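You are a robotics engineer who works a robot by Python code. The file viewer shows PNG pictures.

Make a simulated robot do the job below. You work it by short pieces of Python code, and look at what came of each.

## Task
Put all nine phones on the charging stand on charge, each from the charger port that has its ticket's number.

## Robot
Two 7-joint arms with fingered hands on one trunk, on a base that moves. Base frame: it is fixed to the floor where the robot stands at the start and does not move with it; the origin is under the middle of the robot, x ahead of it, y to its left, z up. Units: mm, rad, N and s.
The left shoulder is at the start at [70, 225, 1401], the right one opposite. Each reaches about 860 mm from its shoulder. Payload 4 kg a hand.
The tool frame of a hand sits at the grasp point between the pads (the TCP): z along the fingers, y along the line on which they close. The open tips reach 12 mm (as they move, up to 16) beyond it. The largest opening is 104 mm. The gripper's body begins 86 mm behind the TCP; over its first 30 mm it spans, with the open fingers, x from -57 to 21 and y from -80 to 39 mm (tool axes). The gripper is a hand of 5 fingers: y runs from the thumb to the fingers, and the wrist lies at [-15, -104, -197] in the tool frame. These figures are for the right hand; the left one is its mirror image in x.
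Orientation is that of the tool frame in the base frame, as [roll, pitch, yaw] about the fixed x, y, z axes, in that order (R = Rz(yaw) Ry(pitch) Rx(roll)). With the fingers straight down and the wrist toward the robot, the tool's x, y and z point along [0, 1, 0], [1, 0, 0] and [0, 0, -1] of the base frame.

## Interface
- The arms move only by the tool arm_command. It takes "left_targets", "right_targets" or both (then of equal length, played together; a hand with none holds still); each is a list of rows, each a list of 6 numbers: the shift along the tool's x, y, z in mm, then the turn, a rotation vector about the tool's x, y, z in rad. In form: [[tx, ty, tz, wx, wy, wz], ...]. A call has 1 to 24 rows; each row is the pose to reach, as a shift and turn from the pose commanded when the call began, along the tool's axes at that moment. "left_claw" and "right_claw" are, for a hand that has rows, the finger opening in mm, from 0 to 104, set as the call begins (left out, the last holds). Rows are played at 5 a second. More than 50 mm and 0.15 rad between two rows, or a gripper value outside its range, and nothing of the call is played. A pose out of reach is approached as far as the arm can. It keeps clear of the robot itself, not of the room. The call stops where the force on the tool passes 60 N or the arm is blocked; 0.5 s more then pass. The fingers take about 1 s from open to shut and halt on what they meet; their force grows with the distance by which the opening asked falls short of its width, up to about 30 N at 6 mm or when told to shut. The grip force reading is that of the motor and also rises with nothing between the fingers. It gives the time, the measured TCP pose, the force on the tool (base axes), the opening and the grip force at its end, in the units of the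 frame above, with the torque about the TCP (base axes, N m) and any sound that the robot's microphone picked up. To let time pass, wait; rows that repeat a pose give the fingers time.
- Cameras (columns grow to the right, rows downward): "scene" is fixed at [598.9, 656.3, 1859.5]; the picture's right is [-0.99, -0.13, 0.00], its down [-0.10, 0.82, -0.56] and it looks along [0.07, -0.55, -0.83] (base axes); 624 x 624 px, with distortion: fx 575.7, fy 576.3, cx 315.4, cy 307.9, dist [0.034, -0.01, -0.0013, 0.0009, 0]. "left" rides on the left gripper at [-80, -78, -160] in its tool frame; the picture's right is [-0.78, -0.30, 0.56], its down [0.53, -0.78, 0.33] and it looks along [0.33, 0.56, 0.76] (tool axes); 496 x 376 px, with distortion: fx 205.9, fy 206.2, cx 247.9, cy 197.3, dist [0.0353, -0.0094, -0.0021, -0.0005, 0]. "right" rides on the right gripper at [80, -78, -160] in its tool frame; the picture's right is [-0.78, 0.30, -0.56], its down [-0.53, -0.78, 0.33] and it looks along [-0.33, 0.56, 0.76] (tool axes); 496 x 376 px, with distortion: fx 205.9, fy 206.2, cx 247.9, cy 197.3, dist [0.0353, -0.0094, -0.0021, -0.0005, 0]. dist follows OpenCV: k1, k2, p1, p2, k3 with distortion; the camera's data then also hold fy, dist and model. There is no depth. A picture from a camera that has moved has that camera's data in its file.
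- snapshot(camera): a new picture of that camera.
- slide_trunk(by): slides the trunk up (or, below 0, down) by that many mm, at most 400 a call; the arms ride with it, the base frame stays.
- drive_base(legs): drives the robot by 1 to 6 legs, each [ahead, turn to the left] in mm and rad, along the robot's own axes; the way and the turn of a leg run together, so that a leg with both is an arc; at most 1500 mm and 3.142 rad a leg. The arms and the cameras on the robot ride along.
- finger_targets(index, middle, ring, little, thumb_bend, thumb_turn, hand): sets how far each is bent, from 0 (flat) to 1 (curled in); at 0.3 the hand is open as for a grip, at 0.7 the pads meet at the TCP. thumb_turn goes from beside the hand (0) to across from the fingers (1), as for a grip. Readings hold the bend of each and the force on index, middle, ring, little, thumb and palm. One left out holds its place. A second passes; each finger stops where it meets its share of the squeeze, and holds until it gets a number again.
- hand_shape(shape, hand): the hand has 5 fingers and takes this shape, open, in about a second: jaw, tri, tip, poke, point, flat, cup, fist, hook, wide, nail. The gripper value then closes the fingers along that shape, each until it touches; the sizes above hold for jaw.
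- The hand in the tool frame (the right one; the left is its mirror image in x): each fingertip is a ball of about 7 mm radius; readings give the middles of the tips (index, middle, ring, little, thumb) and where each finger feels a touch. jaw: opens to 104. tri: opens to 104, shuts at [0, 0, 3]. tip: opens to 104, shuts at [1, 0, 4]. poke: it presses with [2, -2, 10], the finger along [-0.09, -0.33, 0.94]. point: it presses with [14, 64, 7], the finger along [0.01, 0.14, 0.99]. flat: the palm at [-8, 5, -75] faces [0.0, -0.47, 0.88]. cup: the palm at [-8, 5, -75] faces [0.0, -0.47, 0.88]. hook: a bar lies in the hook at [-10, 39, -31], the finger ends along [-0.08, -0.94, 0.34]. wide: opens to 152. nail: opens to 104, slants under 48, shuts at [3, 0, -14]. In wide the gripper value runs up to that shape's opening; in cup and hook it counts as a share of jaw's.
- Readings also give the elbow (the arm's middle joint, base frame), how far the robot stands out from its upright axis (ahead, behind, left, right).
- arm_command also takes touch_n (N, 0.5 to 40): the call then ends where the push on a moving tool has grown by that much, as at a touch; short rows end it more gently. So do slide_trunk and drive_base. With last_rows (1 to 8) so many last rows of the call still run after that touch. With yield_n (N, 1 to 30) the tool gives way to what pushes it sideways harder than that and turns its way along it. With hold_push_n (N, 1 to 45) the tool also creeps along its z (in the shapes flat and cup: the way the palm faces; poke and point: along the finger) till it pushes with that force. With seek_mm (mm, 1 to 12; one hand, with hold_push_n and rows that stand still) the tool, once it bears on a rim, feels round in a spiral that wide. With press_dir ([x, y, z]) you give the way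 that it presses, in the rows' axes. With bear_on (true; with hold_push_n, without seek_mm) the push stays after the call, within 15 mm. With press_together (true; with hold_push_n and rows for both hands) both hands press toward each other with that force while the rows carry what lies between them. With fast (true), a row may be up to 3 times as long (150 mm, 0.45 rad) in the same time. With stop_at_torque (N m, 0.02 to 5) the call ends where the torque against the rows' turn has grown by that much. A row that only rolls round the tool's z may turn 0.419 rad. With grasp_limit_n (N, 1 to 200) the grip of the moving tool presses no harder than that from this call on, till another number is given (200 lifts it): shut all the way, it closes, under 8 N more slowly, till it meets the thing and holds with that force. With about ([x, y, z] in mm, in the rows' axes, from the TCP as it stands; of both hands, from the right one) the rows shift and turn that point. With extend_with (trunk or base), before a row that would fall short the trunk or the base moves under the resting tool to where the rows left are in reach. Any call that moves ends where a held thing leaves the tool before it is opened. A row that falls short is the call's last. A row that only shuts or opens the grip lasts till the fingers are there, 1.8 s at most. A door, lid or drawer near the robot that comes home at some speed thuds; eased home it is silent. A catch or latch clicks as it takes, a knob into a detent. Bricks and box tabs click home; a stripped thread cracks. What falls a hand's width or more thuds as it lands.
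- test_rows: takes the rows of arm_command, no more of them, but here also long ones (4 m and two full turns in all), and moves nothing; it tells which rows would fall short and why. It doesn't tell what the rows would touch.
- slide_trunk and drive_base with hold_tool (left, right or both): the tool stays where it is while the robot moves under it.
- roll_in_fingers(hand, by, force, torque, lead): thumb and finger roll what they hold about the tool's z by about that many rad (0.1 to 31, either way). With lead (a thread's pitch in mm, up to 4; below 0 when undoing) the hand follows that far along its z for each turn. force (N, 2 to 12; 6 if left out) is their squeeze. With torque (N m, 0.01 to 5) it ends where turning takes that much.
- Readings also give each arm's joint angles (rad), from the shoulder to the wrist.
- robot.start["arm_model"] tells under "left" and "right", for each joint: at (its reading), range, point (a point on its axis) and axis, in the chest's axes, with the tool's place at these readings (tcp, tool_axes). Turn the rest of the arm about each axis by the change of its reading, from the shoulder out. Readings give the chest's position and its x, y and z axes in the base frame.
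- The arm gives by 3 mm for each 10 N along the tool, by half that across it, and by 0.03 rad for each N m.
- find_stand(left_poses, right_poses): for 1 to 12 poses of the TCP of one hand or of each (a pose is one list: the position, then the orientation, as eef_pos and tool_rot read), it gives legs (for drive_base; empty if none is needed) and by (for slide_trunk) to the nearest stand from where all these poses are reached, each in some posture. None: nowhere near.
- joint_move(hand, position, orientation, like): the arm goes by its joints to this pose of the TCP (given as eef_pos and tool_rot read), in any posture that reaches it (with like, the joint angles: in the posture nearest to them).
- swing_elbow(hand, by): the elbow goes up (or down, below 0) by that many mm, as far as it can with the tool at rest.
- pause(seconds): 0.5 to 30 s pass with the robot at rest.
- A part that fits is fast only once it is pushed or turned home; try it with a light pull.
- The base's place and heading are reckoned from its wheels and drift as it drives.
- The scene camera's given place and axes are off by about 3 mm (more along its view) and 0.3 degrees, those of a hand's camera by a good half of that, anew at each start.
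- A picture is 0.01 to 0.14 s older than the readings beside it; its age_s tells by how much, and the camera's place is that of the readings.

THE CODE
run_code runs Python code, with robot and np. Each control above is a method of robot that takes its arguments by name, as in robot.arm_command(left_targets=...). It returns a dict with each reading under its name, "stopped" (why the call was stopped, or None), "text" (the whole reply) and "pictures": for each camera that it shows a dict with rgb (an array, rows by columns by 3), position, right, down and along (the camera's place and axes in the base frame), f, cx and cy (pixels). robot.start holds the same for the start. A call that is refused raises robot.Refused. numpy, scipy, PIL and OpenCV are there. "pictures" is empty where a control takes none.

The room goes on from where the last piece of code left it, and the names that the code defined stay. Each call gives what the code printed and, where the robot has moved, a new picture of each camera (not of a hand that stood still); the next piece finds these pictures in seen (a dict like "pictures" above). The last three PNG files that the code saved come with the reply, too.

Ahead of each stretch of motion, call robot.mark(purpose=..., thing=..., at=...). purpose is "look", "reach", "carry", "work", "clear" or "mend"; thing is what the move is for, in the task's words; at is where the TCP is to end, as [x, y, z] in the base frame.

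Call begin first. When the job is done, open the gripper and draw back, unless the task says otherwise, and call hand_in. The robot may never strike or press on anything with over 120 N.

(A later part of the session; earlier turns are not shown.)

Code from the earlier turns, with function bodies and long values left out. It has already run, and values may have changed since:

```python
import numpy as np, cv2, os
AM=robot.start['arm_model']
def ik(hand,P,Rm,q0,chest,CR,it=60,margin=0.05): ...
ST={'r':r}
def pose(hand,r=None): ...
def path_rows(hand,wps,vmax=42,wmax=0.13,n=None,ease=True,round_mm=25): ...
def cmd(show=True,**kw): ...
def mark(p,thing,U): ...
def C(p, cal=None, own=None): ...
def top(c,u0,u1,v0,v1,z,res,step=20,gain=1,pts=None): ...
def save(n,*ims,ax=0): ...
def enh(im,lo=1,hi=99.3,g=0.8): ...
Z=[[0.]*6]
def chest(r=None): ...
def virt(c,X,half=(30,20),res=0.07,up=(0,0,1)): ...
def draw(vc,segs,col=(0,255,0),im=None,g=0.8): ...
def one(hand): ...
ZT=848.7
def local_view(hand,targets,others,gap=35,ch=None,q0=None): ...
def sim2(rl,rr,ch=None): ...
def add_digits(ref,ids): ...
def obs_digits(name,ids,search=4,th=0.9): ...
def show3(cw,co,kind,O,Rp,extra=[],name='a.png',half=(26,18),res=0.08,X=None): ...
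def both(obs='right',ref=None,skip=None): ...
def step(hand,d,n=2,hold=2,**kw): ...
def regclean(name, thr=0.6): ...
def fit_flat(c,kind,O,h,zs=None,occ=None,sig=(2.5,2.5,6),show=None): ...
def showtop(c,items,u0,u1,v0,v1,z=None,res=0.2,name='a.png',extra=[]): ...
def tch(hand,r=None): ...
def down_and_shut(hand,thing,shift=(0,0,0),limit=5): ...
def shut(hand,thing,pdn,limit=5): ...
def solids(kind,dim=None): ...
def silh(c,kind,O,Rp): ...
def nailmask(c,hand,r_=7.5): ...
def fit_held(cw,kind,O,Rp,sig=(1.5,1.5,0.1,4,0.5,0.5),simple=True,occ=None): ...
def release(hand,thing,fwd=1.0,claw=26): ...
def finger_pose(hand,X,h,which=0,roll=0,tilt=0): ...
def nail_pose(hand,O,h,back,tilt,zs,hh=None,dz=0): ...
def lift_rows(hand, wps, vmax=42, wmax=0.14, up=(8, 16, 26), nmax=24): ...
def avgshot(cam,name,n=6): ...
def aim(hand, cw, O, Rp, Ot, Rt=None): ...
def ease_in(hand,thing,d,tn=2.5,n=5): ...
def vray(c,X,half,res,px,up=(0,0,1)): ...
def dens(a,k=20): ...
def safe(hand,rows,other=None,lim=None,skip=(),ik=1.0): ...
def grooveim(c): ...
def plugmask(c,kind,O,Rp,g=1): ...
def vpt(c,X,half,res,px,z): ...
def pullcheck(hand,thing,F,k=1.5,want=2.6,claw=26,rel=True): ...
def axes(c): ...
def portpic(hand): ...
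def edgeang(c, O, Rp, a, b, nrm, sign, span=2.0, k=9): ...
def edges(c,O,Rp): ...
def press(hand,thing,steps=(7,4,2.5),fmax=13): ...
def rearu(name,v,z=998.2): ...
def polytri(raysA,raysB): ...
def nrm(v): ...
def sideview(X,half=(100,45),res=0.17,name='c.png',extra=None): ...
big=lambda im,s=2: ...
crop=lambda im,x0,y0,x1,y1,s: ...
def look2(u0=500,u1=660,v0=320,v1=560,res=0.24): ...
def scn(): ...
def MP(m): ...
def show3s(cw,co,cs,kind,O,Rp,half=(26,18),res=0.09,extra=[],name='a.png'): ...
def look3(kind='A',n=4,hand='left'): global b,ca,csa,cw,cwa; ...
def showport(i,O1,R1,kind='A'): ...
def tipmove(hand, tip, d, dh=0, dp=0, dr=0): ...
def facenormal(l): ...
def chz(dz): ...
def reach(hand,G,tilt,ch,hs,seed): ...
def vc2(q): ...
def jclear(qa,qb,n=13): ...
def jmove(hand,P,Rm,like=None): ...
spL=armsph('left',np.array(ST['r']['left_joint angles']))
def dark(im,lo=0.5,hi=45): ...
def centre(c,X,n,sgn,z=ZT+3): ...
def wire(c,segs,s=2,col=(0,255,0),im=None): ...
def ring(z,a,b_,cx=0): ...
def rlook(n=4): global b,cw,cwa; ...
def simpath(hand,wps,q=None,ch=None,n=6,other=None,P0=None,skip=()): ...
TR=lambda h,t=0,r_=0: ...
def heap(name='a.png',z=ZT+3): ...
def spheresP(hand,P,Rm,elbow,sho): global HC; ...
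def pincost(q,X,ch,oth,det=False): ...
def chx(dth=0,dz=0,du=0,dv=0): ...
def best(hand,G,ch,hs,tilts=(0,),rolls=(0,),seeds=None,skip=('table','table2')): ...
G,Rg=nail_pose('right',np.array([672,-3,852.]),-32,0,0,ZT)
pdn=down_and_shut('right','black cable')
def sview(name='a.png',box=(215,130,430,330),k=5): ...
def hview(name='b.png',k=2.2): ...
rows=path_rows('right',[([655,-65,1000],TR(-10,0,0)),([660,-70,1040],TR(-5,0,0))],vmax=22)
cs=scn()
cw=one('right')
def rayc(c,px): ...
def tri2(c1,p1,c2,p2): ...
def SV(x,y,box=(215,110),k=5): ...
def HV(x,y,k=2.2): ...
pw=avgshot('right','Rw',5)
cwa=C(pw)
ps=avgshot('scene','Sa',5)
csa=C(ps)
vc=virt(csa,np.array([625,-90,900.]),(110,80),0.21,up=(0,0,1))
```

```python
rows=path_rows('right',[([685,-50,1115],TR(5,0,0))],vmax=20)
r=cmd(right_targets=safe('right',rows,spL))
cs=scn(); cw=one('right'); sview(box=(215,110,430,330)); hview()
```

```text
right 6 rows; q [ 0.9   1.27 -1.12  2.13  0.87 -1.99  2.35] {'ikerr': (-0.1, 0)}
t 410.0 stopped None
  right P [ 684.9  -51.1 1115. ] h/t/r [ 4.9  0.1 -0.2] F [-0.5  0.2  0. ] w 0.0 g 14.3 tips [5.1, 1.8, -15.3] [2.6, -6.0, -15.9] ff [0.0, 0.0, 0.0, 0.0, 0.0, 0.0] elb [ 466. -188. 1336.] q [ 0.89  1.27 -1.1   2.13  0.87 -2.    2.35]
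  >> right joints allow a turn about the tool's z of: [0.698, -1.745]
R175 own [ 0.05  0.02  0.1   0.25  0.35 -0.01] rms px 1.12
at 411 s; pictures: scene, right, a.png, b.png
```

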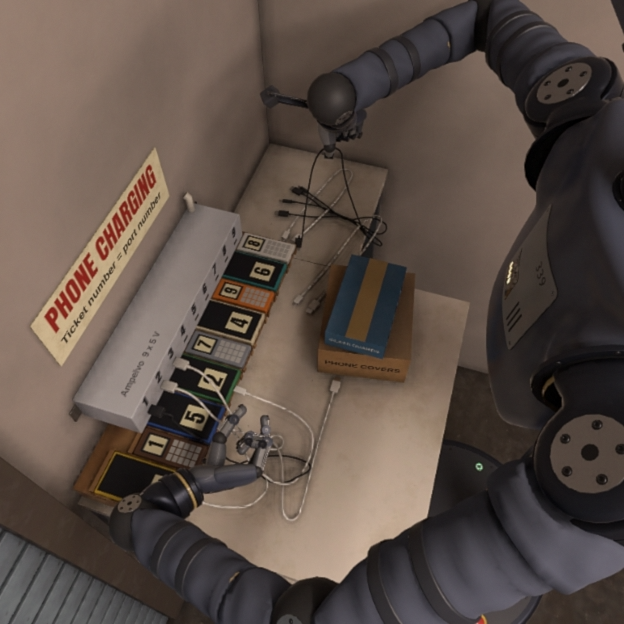

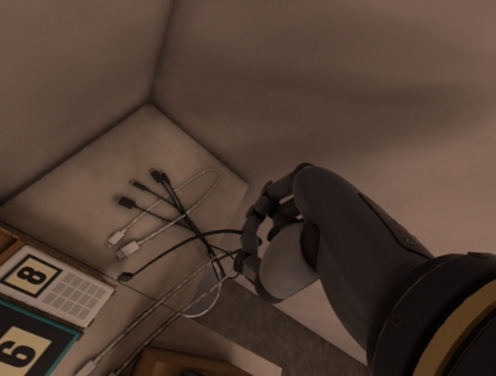

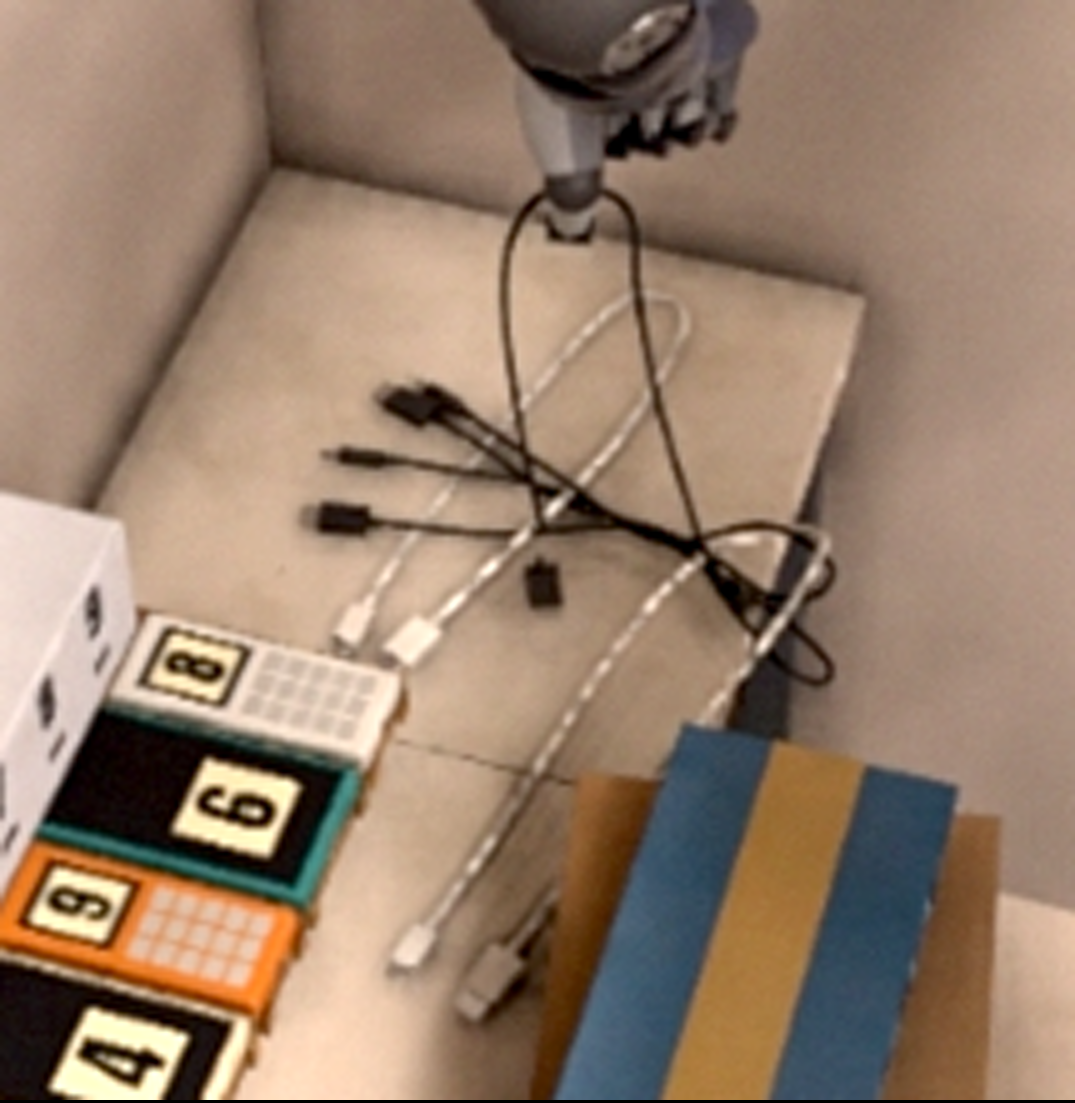

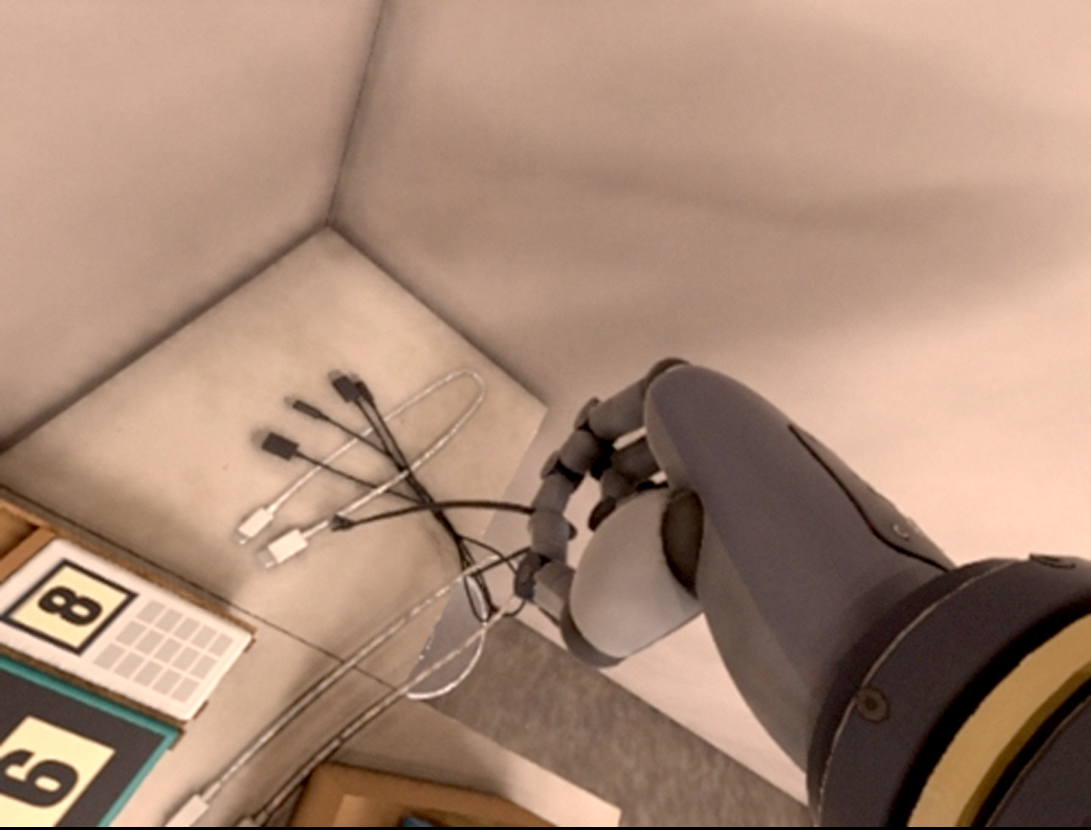

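```python
print('W4C x K4B',tri2(cs,SV(700,552),cw,HV(478,570)))
rows=path_rows('right',[([700,-45,1185],TR(15,8,-5))],vmax=20)
r=cmd(right_targets=safe('right',rows,spL))
cs=scn(); cw=one('right'); sview(box=(215,110,430,330)); hview()
```

```text
W4C x K4B (array([630.9, -82.8, 919.3]), np.float64(10.2))
right 6 rows; q [ 0.98  1.34 -1.05  2.28  0.78 -2.    2.23] {'ikerr': (-0.3, 4)}
t 415.3 stopped None
  right P [ 701.   -45.  1183.9] h/t/r [15.2  8.3 -4.8] F [ 0.6 -0.5 -0.5] w 0.0 g 13.5 tips [5.1, 1.8, -15.3] [2.6, -6.0, -15.9] ff [0.0, 0.0, 0.0, 0.0, 0.0, 0.0] elb [ 456. -195. 1354.] q [ 0.96  1.34 -1.03  2.29  0.78 -2.    2.22]
  >> right joints allow a turn about the tool's z of: [0.0, -1.571]
R177 own [-0.37 -0.82  0.02  0.55 -0.32  0.62] rms px 0.12
at 416 s; pictures: scene, right, a.png, b.png
```

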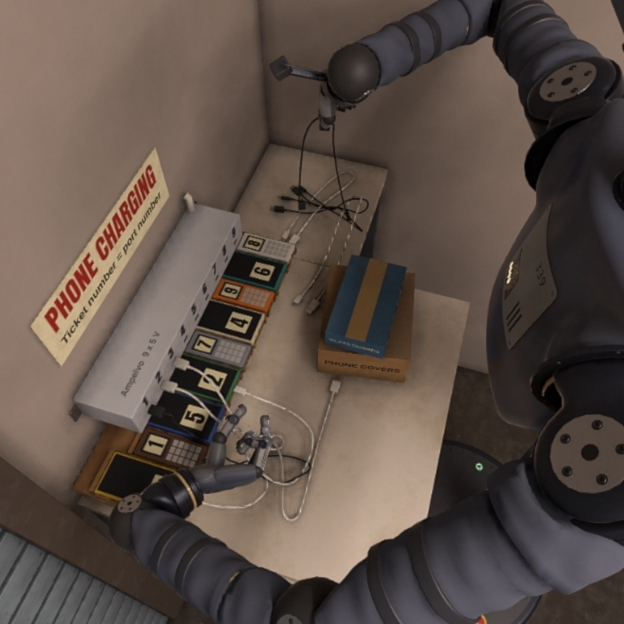

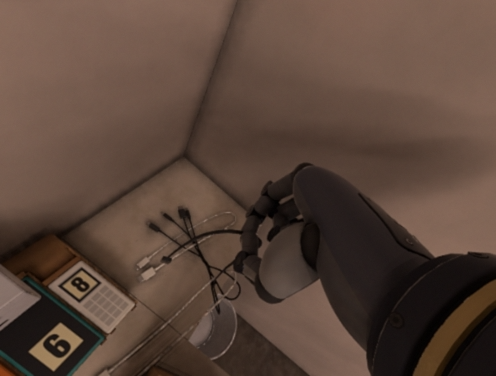

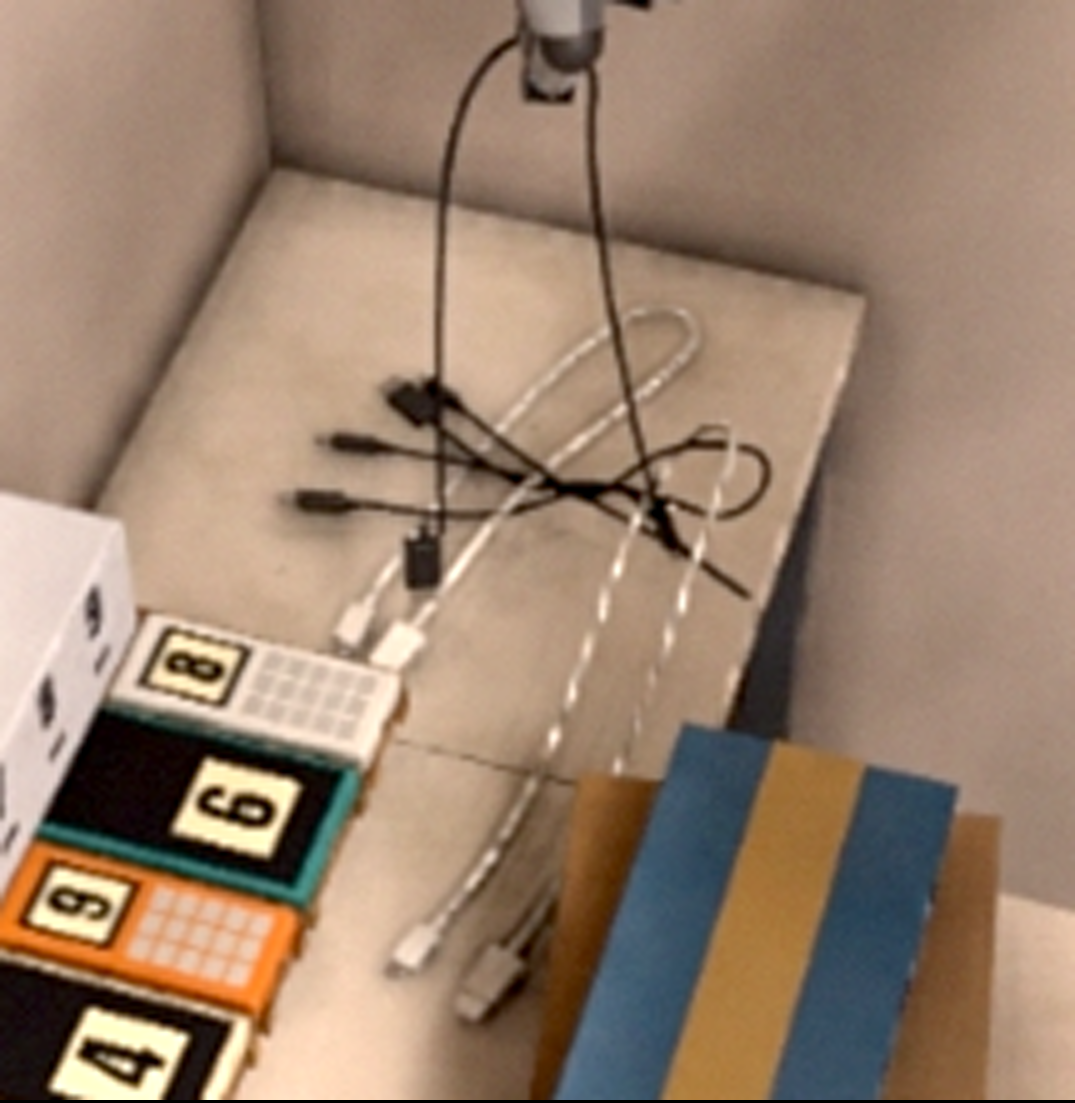

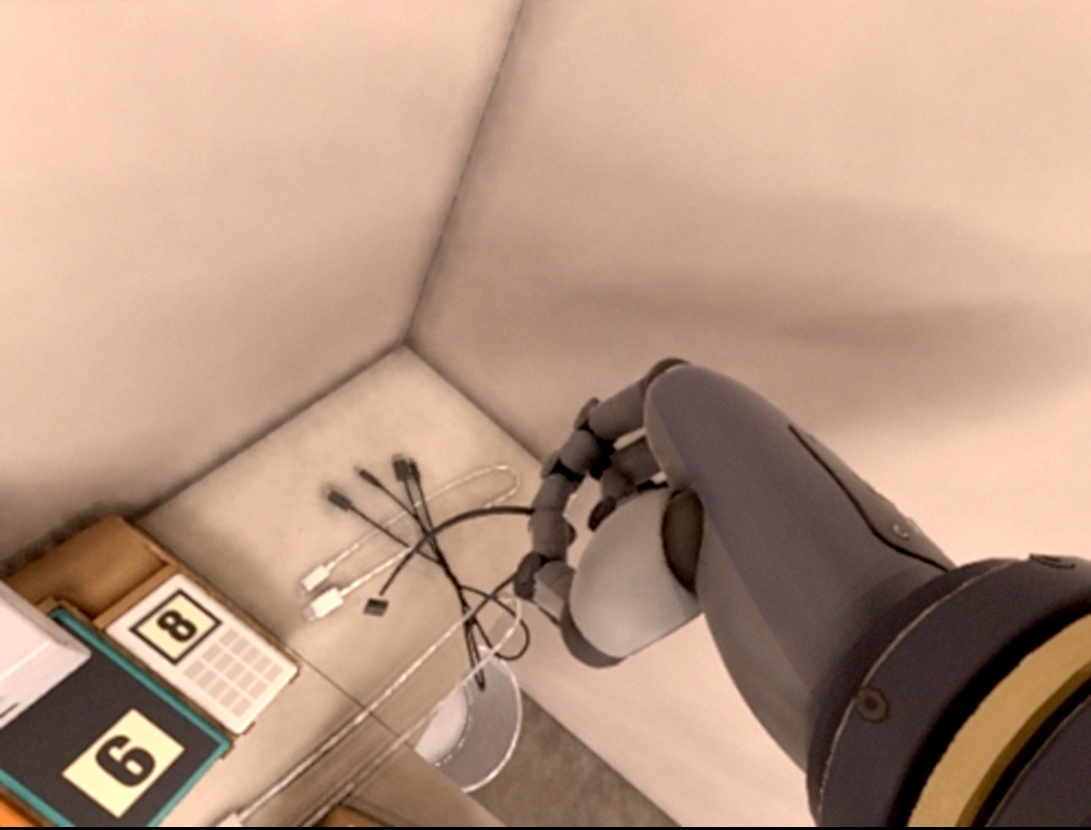

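```python
X,e=tri2(cs,SV(660,520),cw,HV(468,620)); print(X,e)
pw=avgshot('right','Rw',6); cwa=C(pw)
ps=avgshot('scene','Sa',6); ps['pre']=True; csa=C(ps)
pl=avgshot('left','Lq',6); cl=C(pl)
vc=virt(cwa,X,(70,50),0.14,up=(1,0,0)); save('a.png',draw(vc,[]))
vc=virt(csa,X,(90,60),0.18,up=(0,0,1)); save('b.png',draw(vc,[]))
vc=virt(cl,X,(170,120),0.4,up=(0,0,1)); save('c.png',draw(vc,[]))
```

```text
[653.9 -81.  928.9] 1.1
at 424 s; pictures: a.png, b.png, c.png
```

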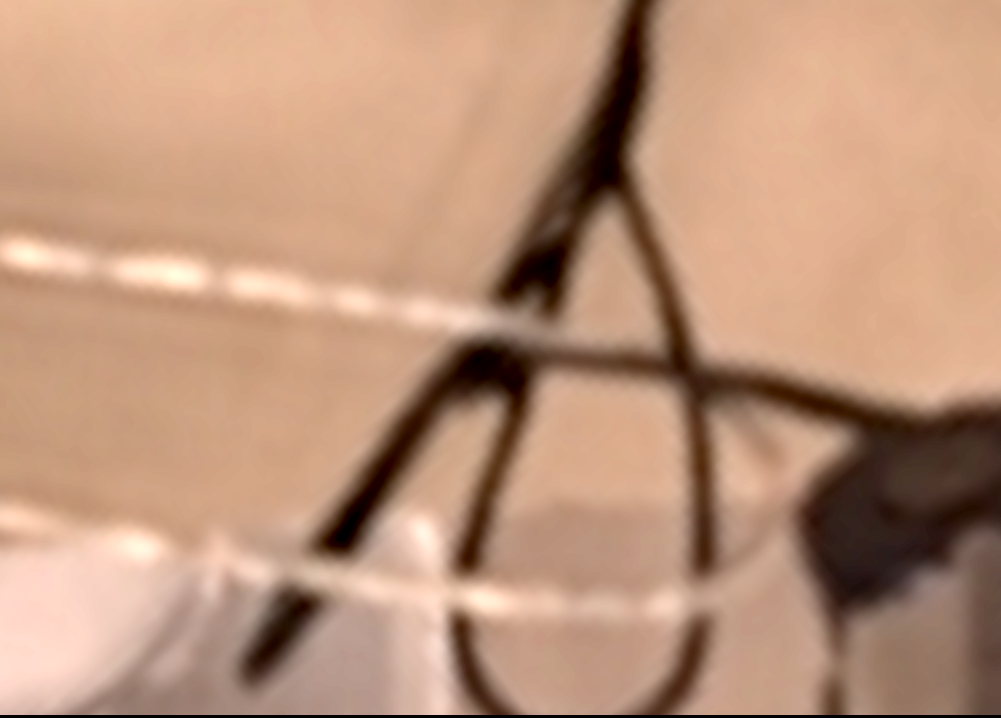

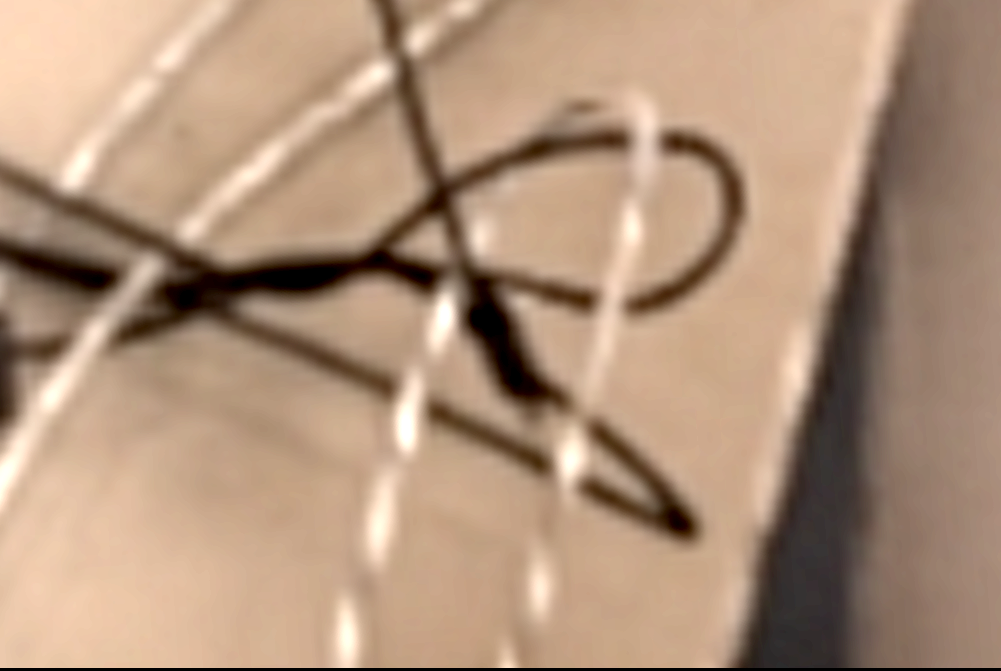

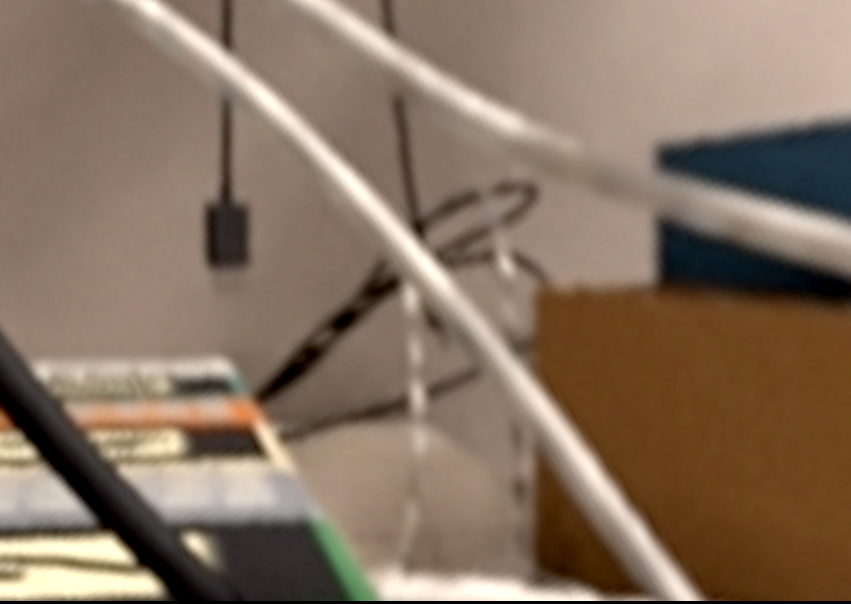

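```python
rows=path_rows('right',[([660,-15,1160],TR(18,8,-5)),([630,20,1150],TR(22,8,-5))],vmax=22)
r=cmd(right_targets=safe('right',rows,spL))
cs=scn(); cw=one('right'); sview(box=(215,110,430,330)); hview()
```

```text
right 7 rows; q [ 1.4   1.25 -1.7   2.51  0.8  -2.01  2.56] {'ikerr': (-9.2, 6)}
Traceback (most recent call last):
  File "code271", line 2, in <module>
    r=cmd(right_targets=safe('right',rows,spL))
                        ~~~~^^^^^^^^^^^^^^^^^^
  File "code118", line 4, in safe
    if bad: raise Exception('unsafe '+str(bad))
            ^^^^^^^^^^^^^^^^^^^^^^^^^^^^^^^^^^^
Exception: unsafe {'ikerr': (-9.2, 6)}
at 424 s; pictures: none, as the robot has not moved
```

```python
q0=np.array(ST['r']['right_joint angles']); ch=chest()
rg=np.array(AM['right']['range'])
for G in [(645,25,1135),(690,0,1125),(700,60,1050)]:
    out=[]
    for h in (-10,10,30,50):
        for t in (0,15,30):
            for ro in (-25,-10,0,15):
                q,e=ik('right',np.array(G,float),TR(h,t,ro),q0,*ch,margin=0.0)
                m=min((q-rg[:,0]).min(),(rg[:,1]-q).min())
                if e<0.5: out.append((round(m,2),h,t,ro))
    print(G,sorted(out,reverse=True)[:14],len(out))
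```

```text
(645, 25, 1135) [(np.float64(0.17), 30, 0, 15), (np.float64(0.14), 50, 0, 15), (np.float64(0.09), 10, 0, 15), (np.float64(0.08), 50, 15, 15), (np.float64(0.05), 50, 30, 15), (np.float64(0.05), 10, 15, 15), (np.float64(0.04), 30, 15, 15), (np.float64(0.02), 10, 0, -10), (np.float64(0.02), -10, 15, 15), (np.float64(0.01), -10, 0, 15), (np.float64(0.01), -10, 0, 0), (np.float64(0.0), 50, 0, 0), (np.float64(0.0), 30, 0, 0), (np.float64(0.0), 30, 0, -10)] 17
(690, 0, 1125) [(np.float64(0.32), 50, 0, 15), (np.float64(0.31), 30, 0, 15), (np.float64(0.26), 50, 15, 15), (np.float64(0.23), 50, 30, 15), (np.float64(0.22), 30, 15, 15), (np.float64(0.22), 10, 15, 15), (np.float64(0.17), 50, 0, 0), (np.float64(0.16), 10, 0, 15), (np.float64(0.15), -10, 15, 15), (np.float64(0.13), 30, 30, 15), (np.float64(0.12), 30, 15, 0), (np.float64(0.12), 30, 0, 0), (np.float64(0.11), 50, 30, 0), (np.float64(0.11), 50, 15, 0)] 39
(700, 60, 1050) [(np.float64(0.4), 50, 0, 15), (np.float64(0.32), 50, 15, 15), (np.float64(0.32), 30, 0, 15), (np.float64(0.32), 10, 15, 15), (np.float64(0.3), 30, 15, 15), (np.float64(0.29), 50, 0, 0), (np.float64(0.28), 50, 30, 15), (np.float64(0.25), 30, 15, 0), (np.float64(0.23), 50, 30, -25), (np.float64(0.22), 50, 0, -10), (np.float64(0.22), 30, 30, 15), (np.float64(0.21), 50, 15, 0), (np.float64(0.21), 50, 15, -25), (np.float64(0.2), 50, 30, 0)] 37
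at 424 s; pictures: none, as the robot has not moved
```

```python
rows=path_rows('right',[([665,-12,1160],TR(18,4,8)),([635,22,1148],TR(18,0,18))],vmax=22)
r=cmd(right_targets=safe('right',rows,spL))
cs=scn(); cw=one('right'); sview(box=(215,110,430,330)); hview()
```

```text
right 7 rows; q [ 0.9   1.4  -0.99  2.35  1.19 -1.81  2.27] {'ikerr': (-0.2, 0)}
t 428.2 stopped None
  right P [ 633.3   21.5 1148.4] h/t/r [17.9 -0.1 17.9] F [ 0.4 -0.4 -0.4] w 0.0 g 14.1 tips [5.1, 1.8, -15.3] [2.6, -6.0, -15.9] ff [0.1, 0.0, 0.0, 0.0, 0.0, 0.1] elb [ 434. -207. 1365.] q [ 0.89  1.4  -0.98  2.35  1.19 -1.81  2.27]
  >> right joints allow a turn about the tool's z of: [0.873, -1.396]
R179 own [-0.46 -0.   -0.27  0.02 -0.61  0.09] rms px 0.11
at 429 s; pictures: scene, right, a.png, b.png
```

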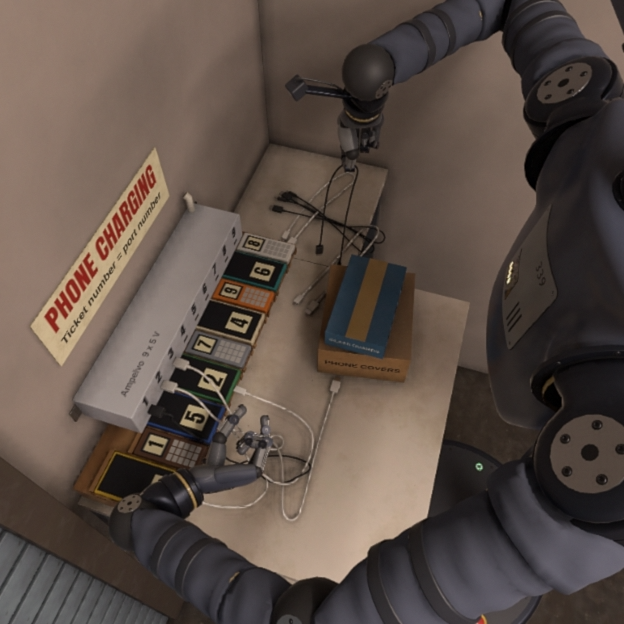

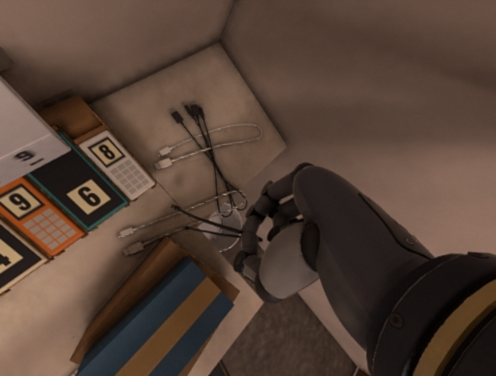

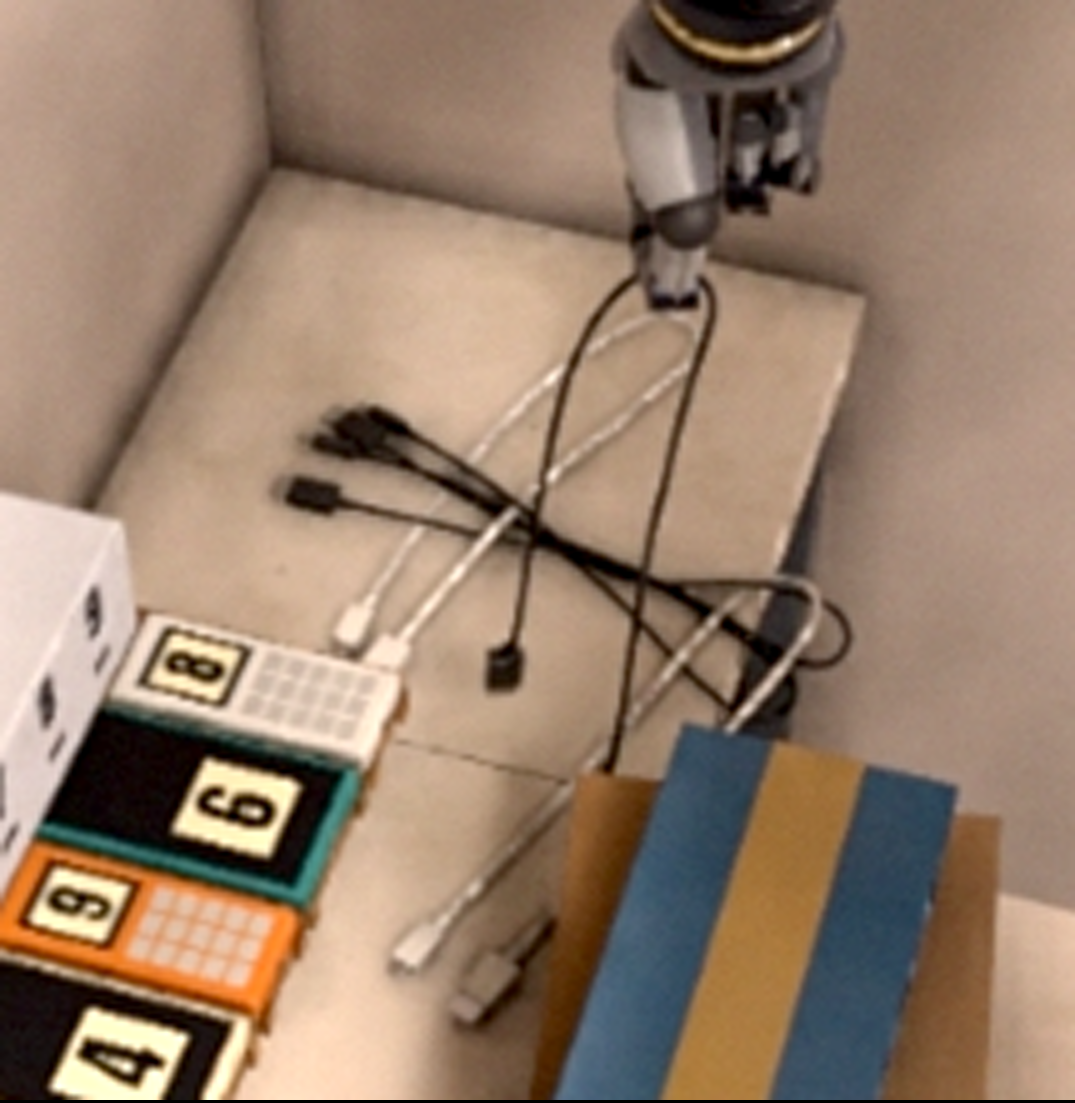

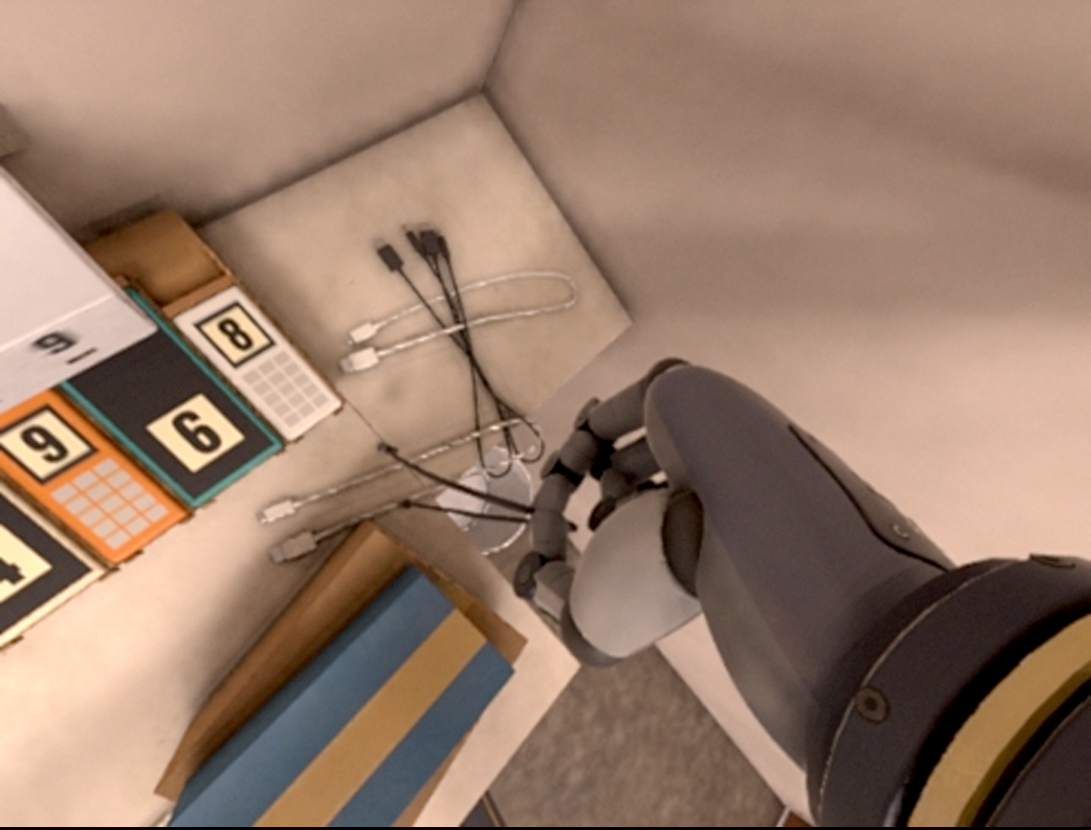

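```python
pw=avgshot('right','Rw',4); cwa=C(pw)
cs=scn()
pl=avgshot('left','Lq',4); cl=C(pl)
heap('a.png')
vc=virt(cl,np.array([650,20,930.]),(170,120),0.4,up=(0,0,1)); save('b.png',draw(vc,[]))
save('c.png',enh(top(cwa,520,930,-335,200,ZT+3,0.5),g=0.9))
print('A',tri2(cs,SV(503,668),cw,HV(384,448)))
```

```text
A (array([690.7,  23.3, 935. ]), np.float64(2.4))
at 434 s; pictures: a.png, b.png, c.png
```

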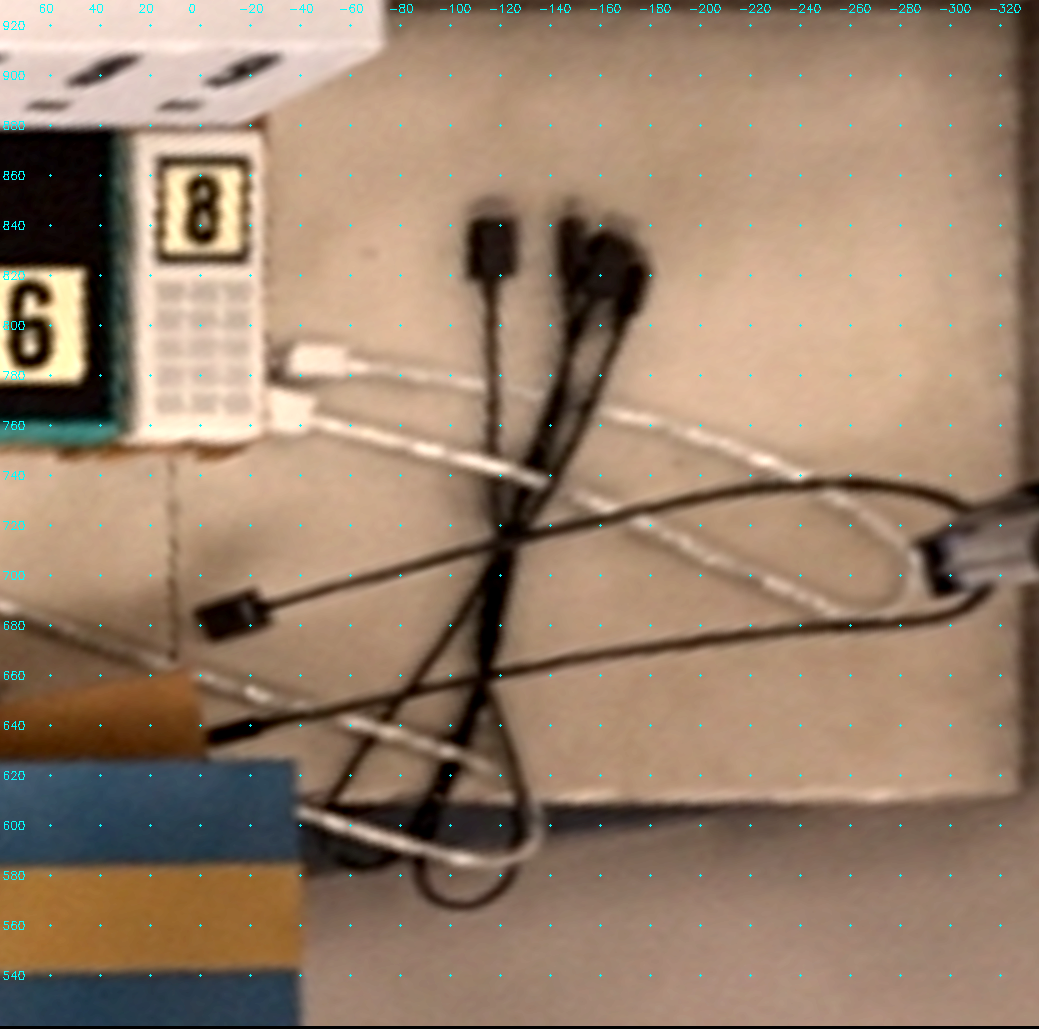

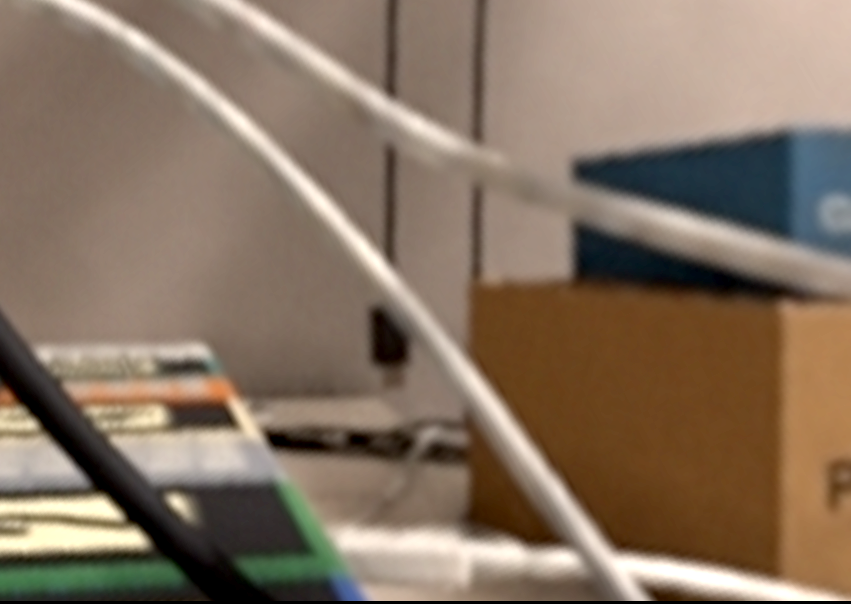

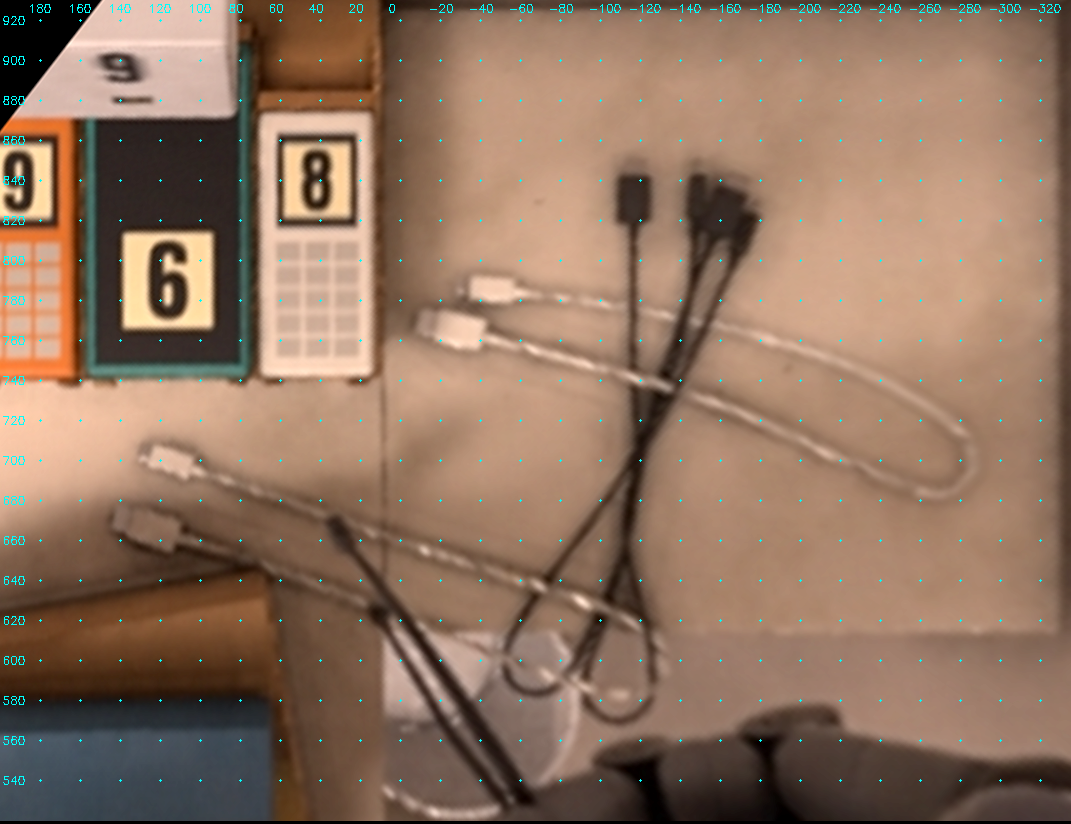

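```python
q=simpath('right',[([695,-95,1135],TR(8,0,12)),([695,-95,1108],TR(8,0,12)),([692,20,1060],TR(8,0,12)),([690,105,985],TR(8,0,8)),([690,145,910],TR(8,0,4)),([692,152,875],TR(8,0,0))],other=spL,skip=())
mark('carry','black cable',[692,152,875])
rows=path_rows('right',[([680,-60,1140],TR(10,0,14)),([695,-92,1125],TR(8,0,12))],vmax=22)
rows+=[rows[-1]]*2
r=cmd(right_targets=safe('right',rows,spL))
cs=scn(); cw=one('right'); sview(box=(215,110,430,330)); hview()
```

```text
[ 695.  -95. 1135.] [ 8. -0. 12.] [ 0.87  1.48 -1.    2.02  1.08 -1.7   2.09] err 0.0 dq 0.06 {}
[ 695.  -95. 1108.] [ 8. -0. 12.] [ 0.83  1.46 -1.03  2.01  1.04 -1.64  2.11] err 0.0 dq 0.01 {}
[ 692.   20. 1060.] [ 8. -0. 12.] [ 0.81  1.15 -1.1   2.07  0.91 -1.83  2.39] err 0.0 dq 0.06 {}
[690. 105. 985.] [ 8. -0.  8.] [ 0.77  0.83 -1.24  1.92  0.71 -1.91  2.56] err 0.0 dq 0.05 {}
[690. 145. 910.] [8. 0. 4.] [ 0.72  0.62 -1.35  1.68  0.57 -1.86  2.62] err 0.0 dq 0.05 {'stand': 32, 'blue': 30, 'brown': 9}
[692. 152. 875.] [ 8. -0.  0.] [ 0.7   0.52 -1.41  1.53  0.51 -1.84  2.63] err 0.2 dq 0.03 {'table': 31, 'stand': 19, 'blue': 27, 'brown': 2}
right 10 rows; q [ 0.85  1.47 -1.01  2.02  1.07 -1.69  2.1 ] {'ikerr': (-0.3, 0)}
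t 436.4 stopped None
  right P [ 696.1  -92.2 1124.1] h/t/r [ 7.9 -0.2 12. ] F [-0.1 -0.2 -0.3] w 0.0 g 13.8 tips [5.1, 1.8, -15.3] [2.6, -6.0, -15.9] ff [0.1, 0.0, 0.0, 0.0, 0.0, 0.0] elb [ 420. -210. 1373.] q [ 0.84  1.46 -0.99  2.02  1.07 -1.7   2.1 ]
  >> right joints allow a turn about the tool's z of: [1.047, -1.396]
R182 own [-0.67  0.07 -0.43  0.05 -0.89 -0.04] rms px 0.13
at 437 s; pictures: scene, right, a.png, b.png
```

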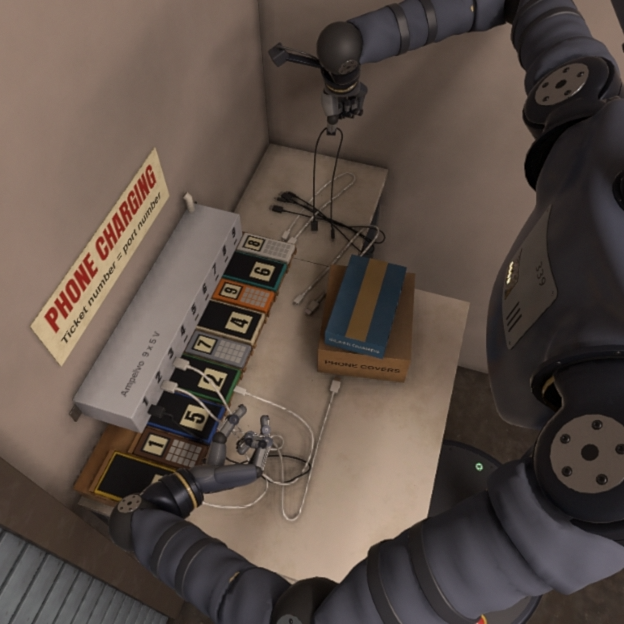

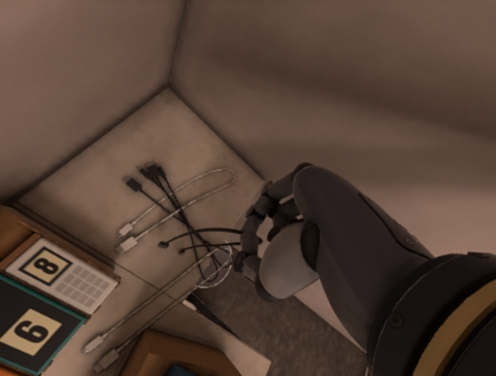

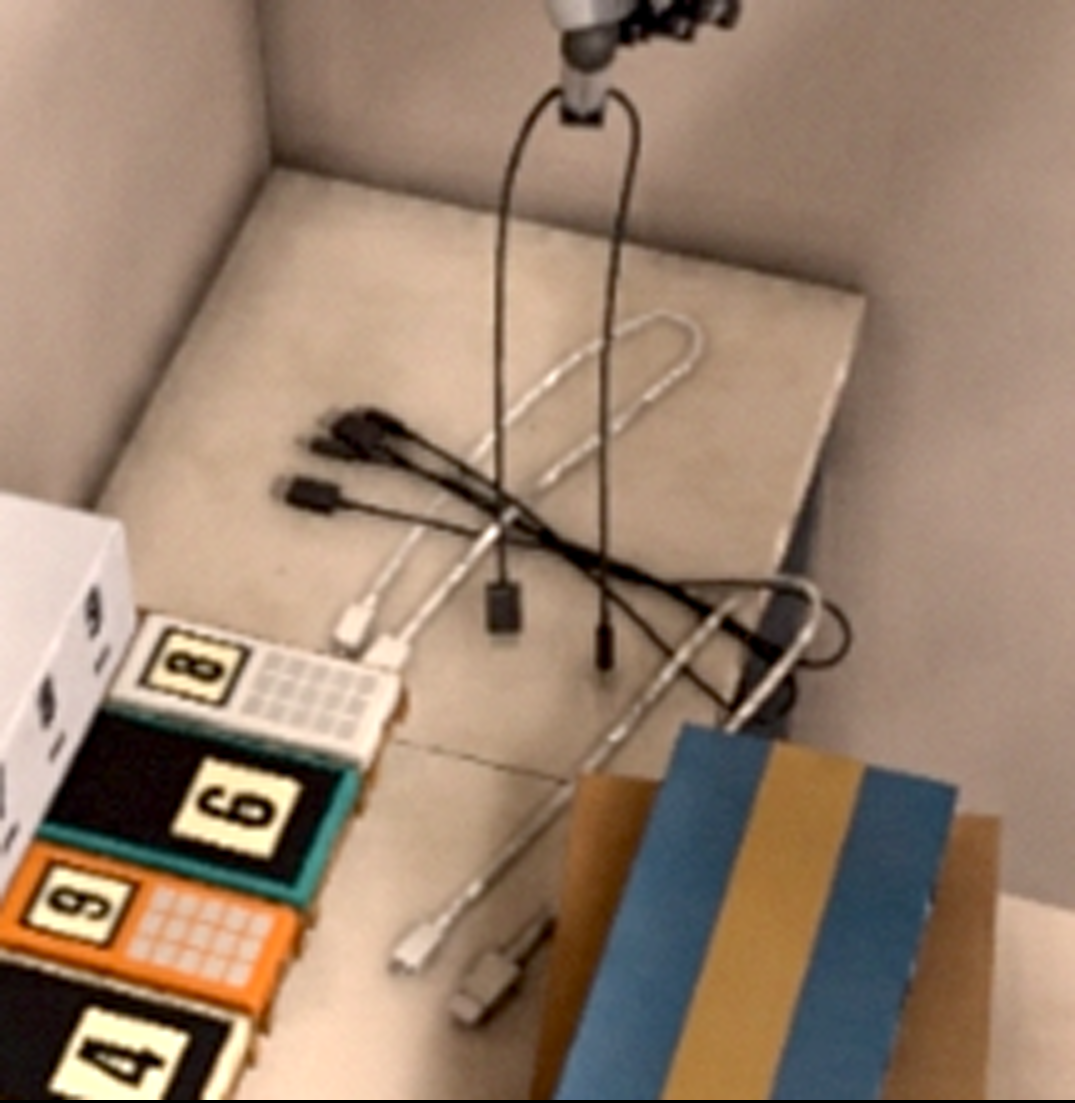

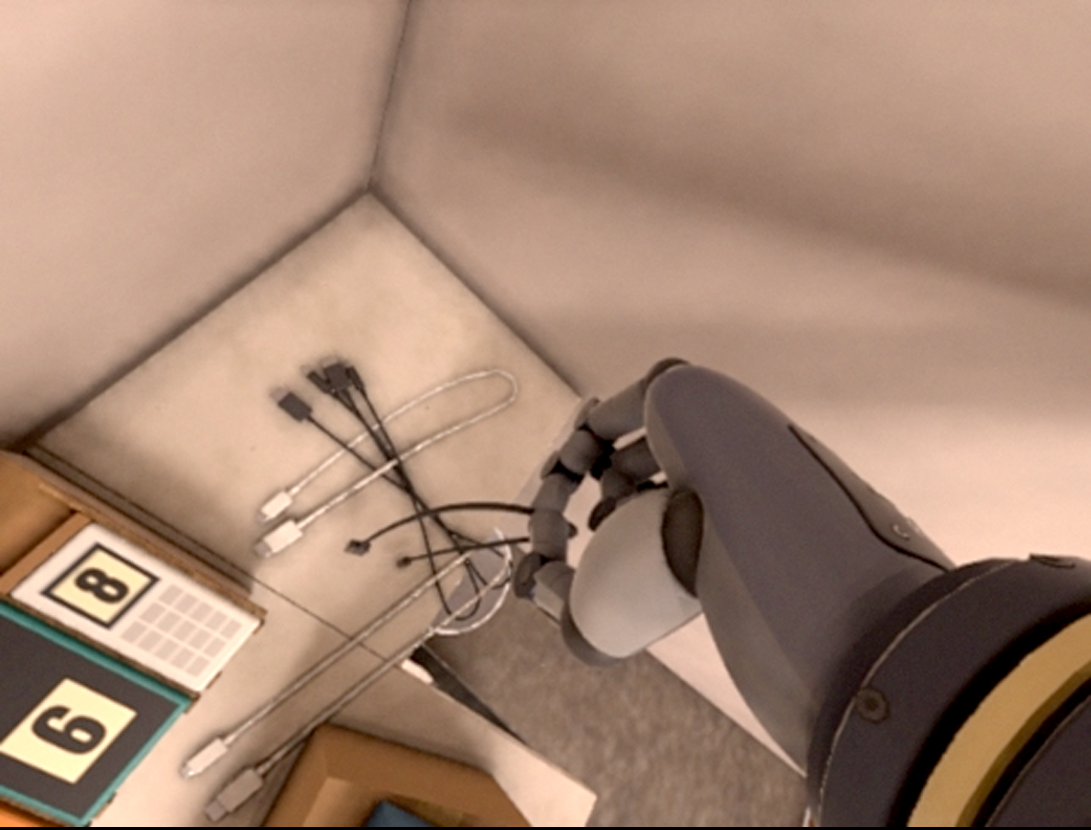

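```python
print('A',tri2(cs,SV(503,607),cw,HV(357,547)))
print('B',tri2(cs,SV(604,647),cw,HV(404,562)))
cs=scn(); cw=one('right'); sview(box=(270,170,400,290),k=8)
vc=virt(cw,np.array([700,-70,870.]),(90,65),0.18,up=(1,0,0)); save('b.png',draw(vc,[]))
```

```text
A (array([715.8, -52. , 882.4]), np.float64(0.4))
B (array([671.1, -64.7, 857.2]), np.float64(0.6))
R184 own [-0.69  0.07 -0.4   0.08 -0.88 -0.06] rms px 0.13
at 440 s; pictures: a.png, b.png
```

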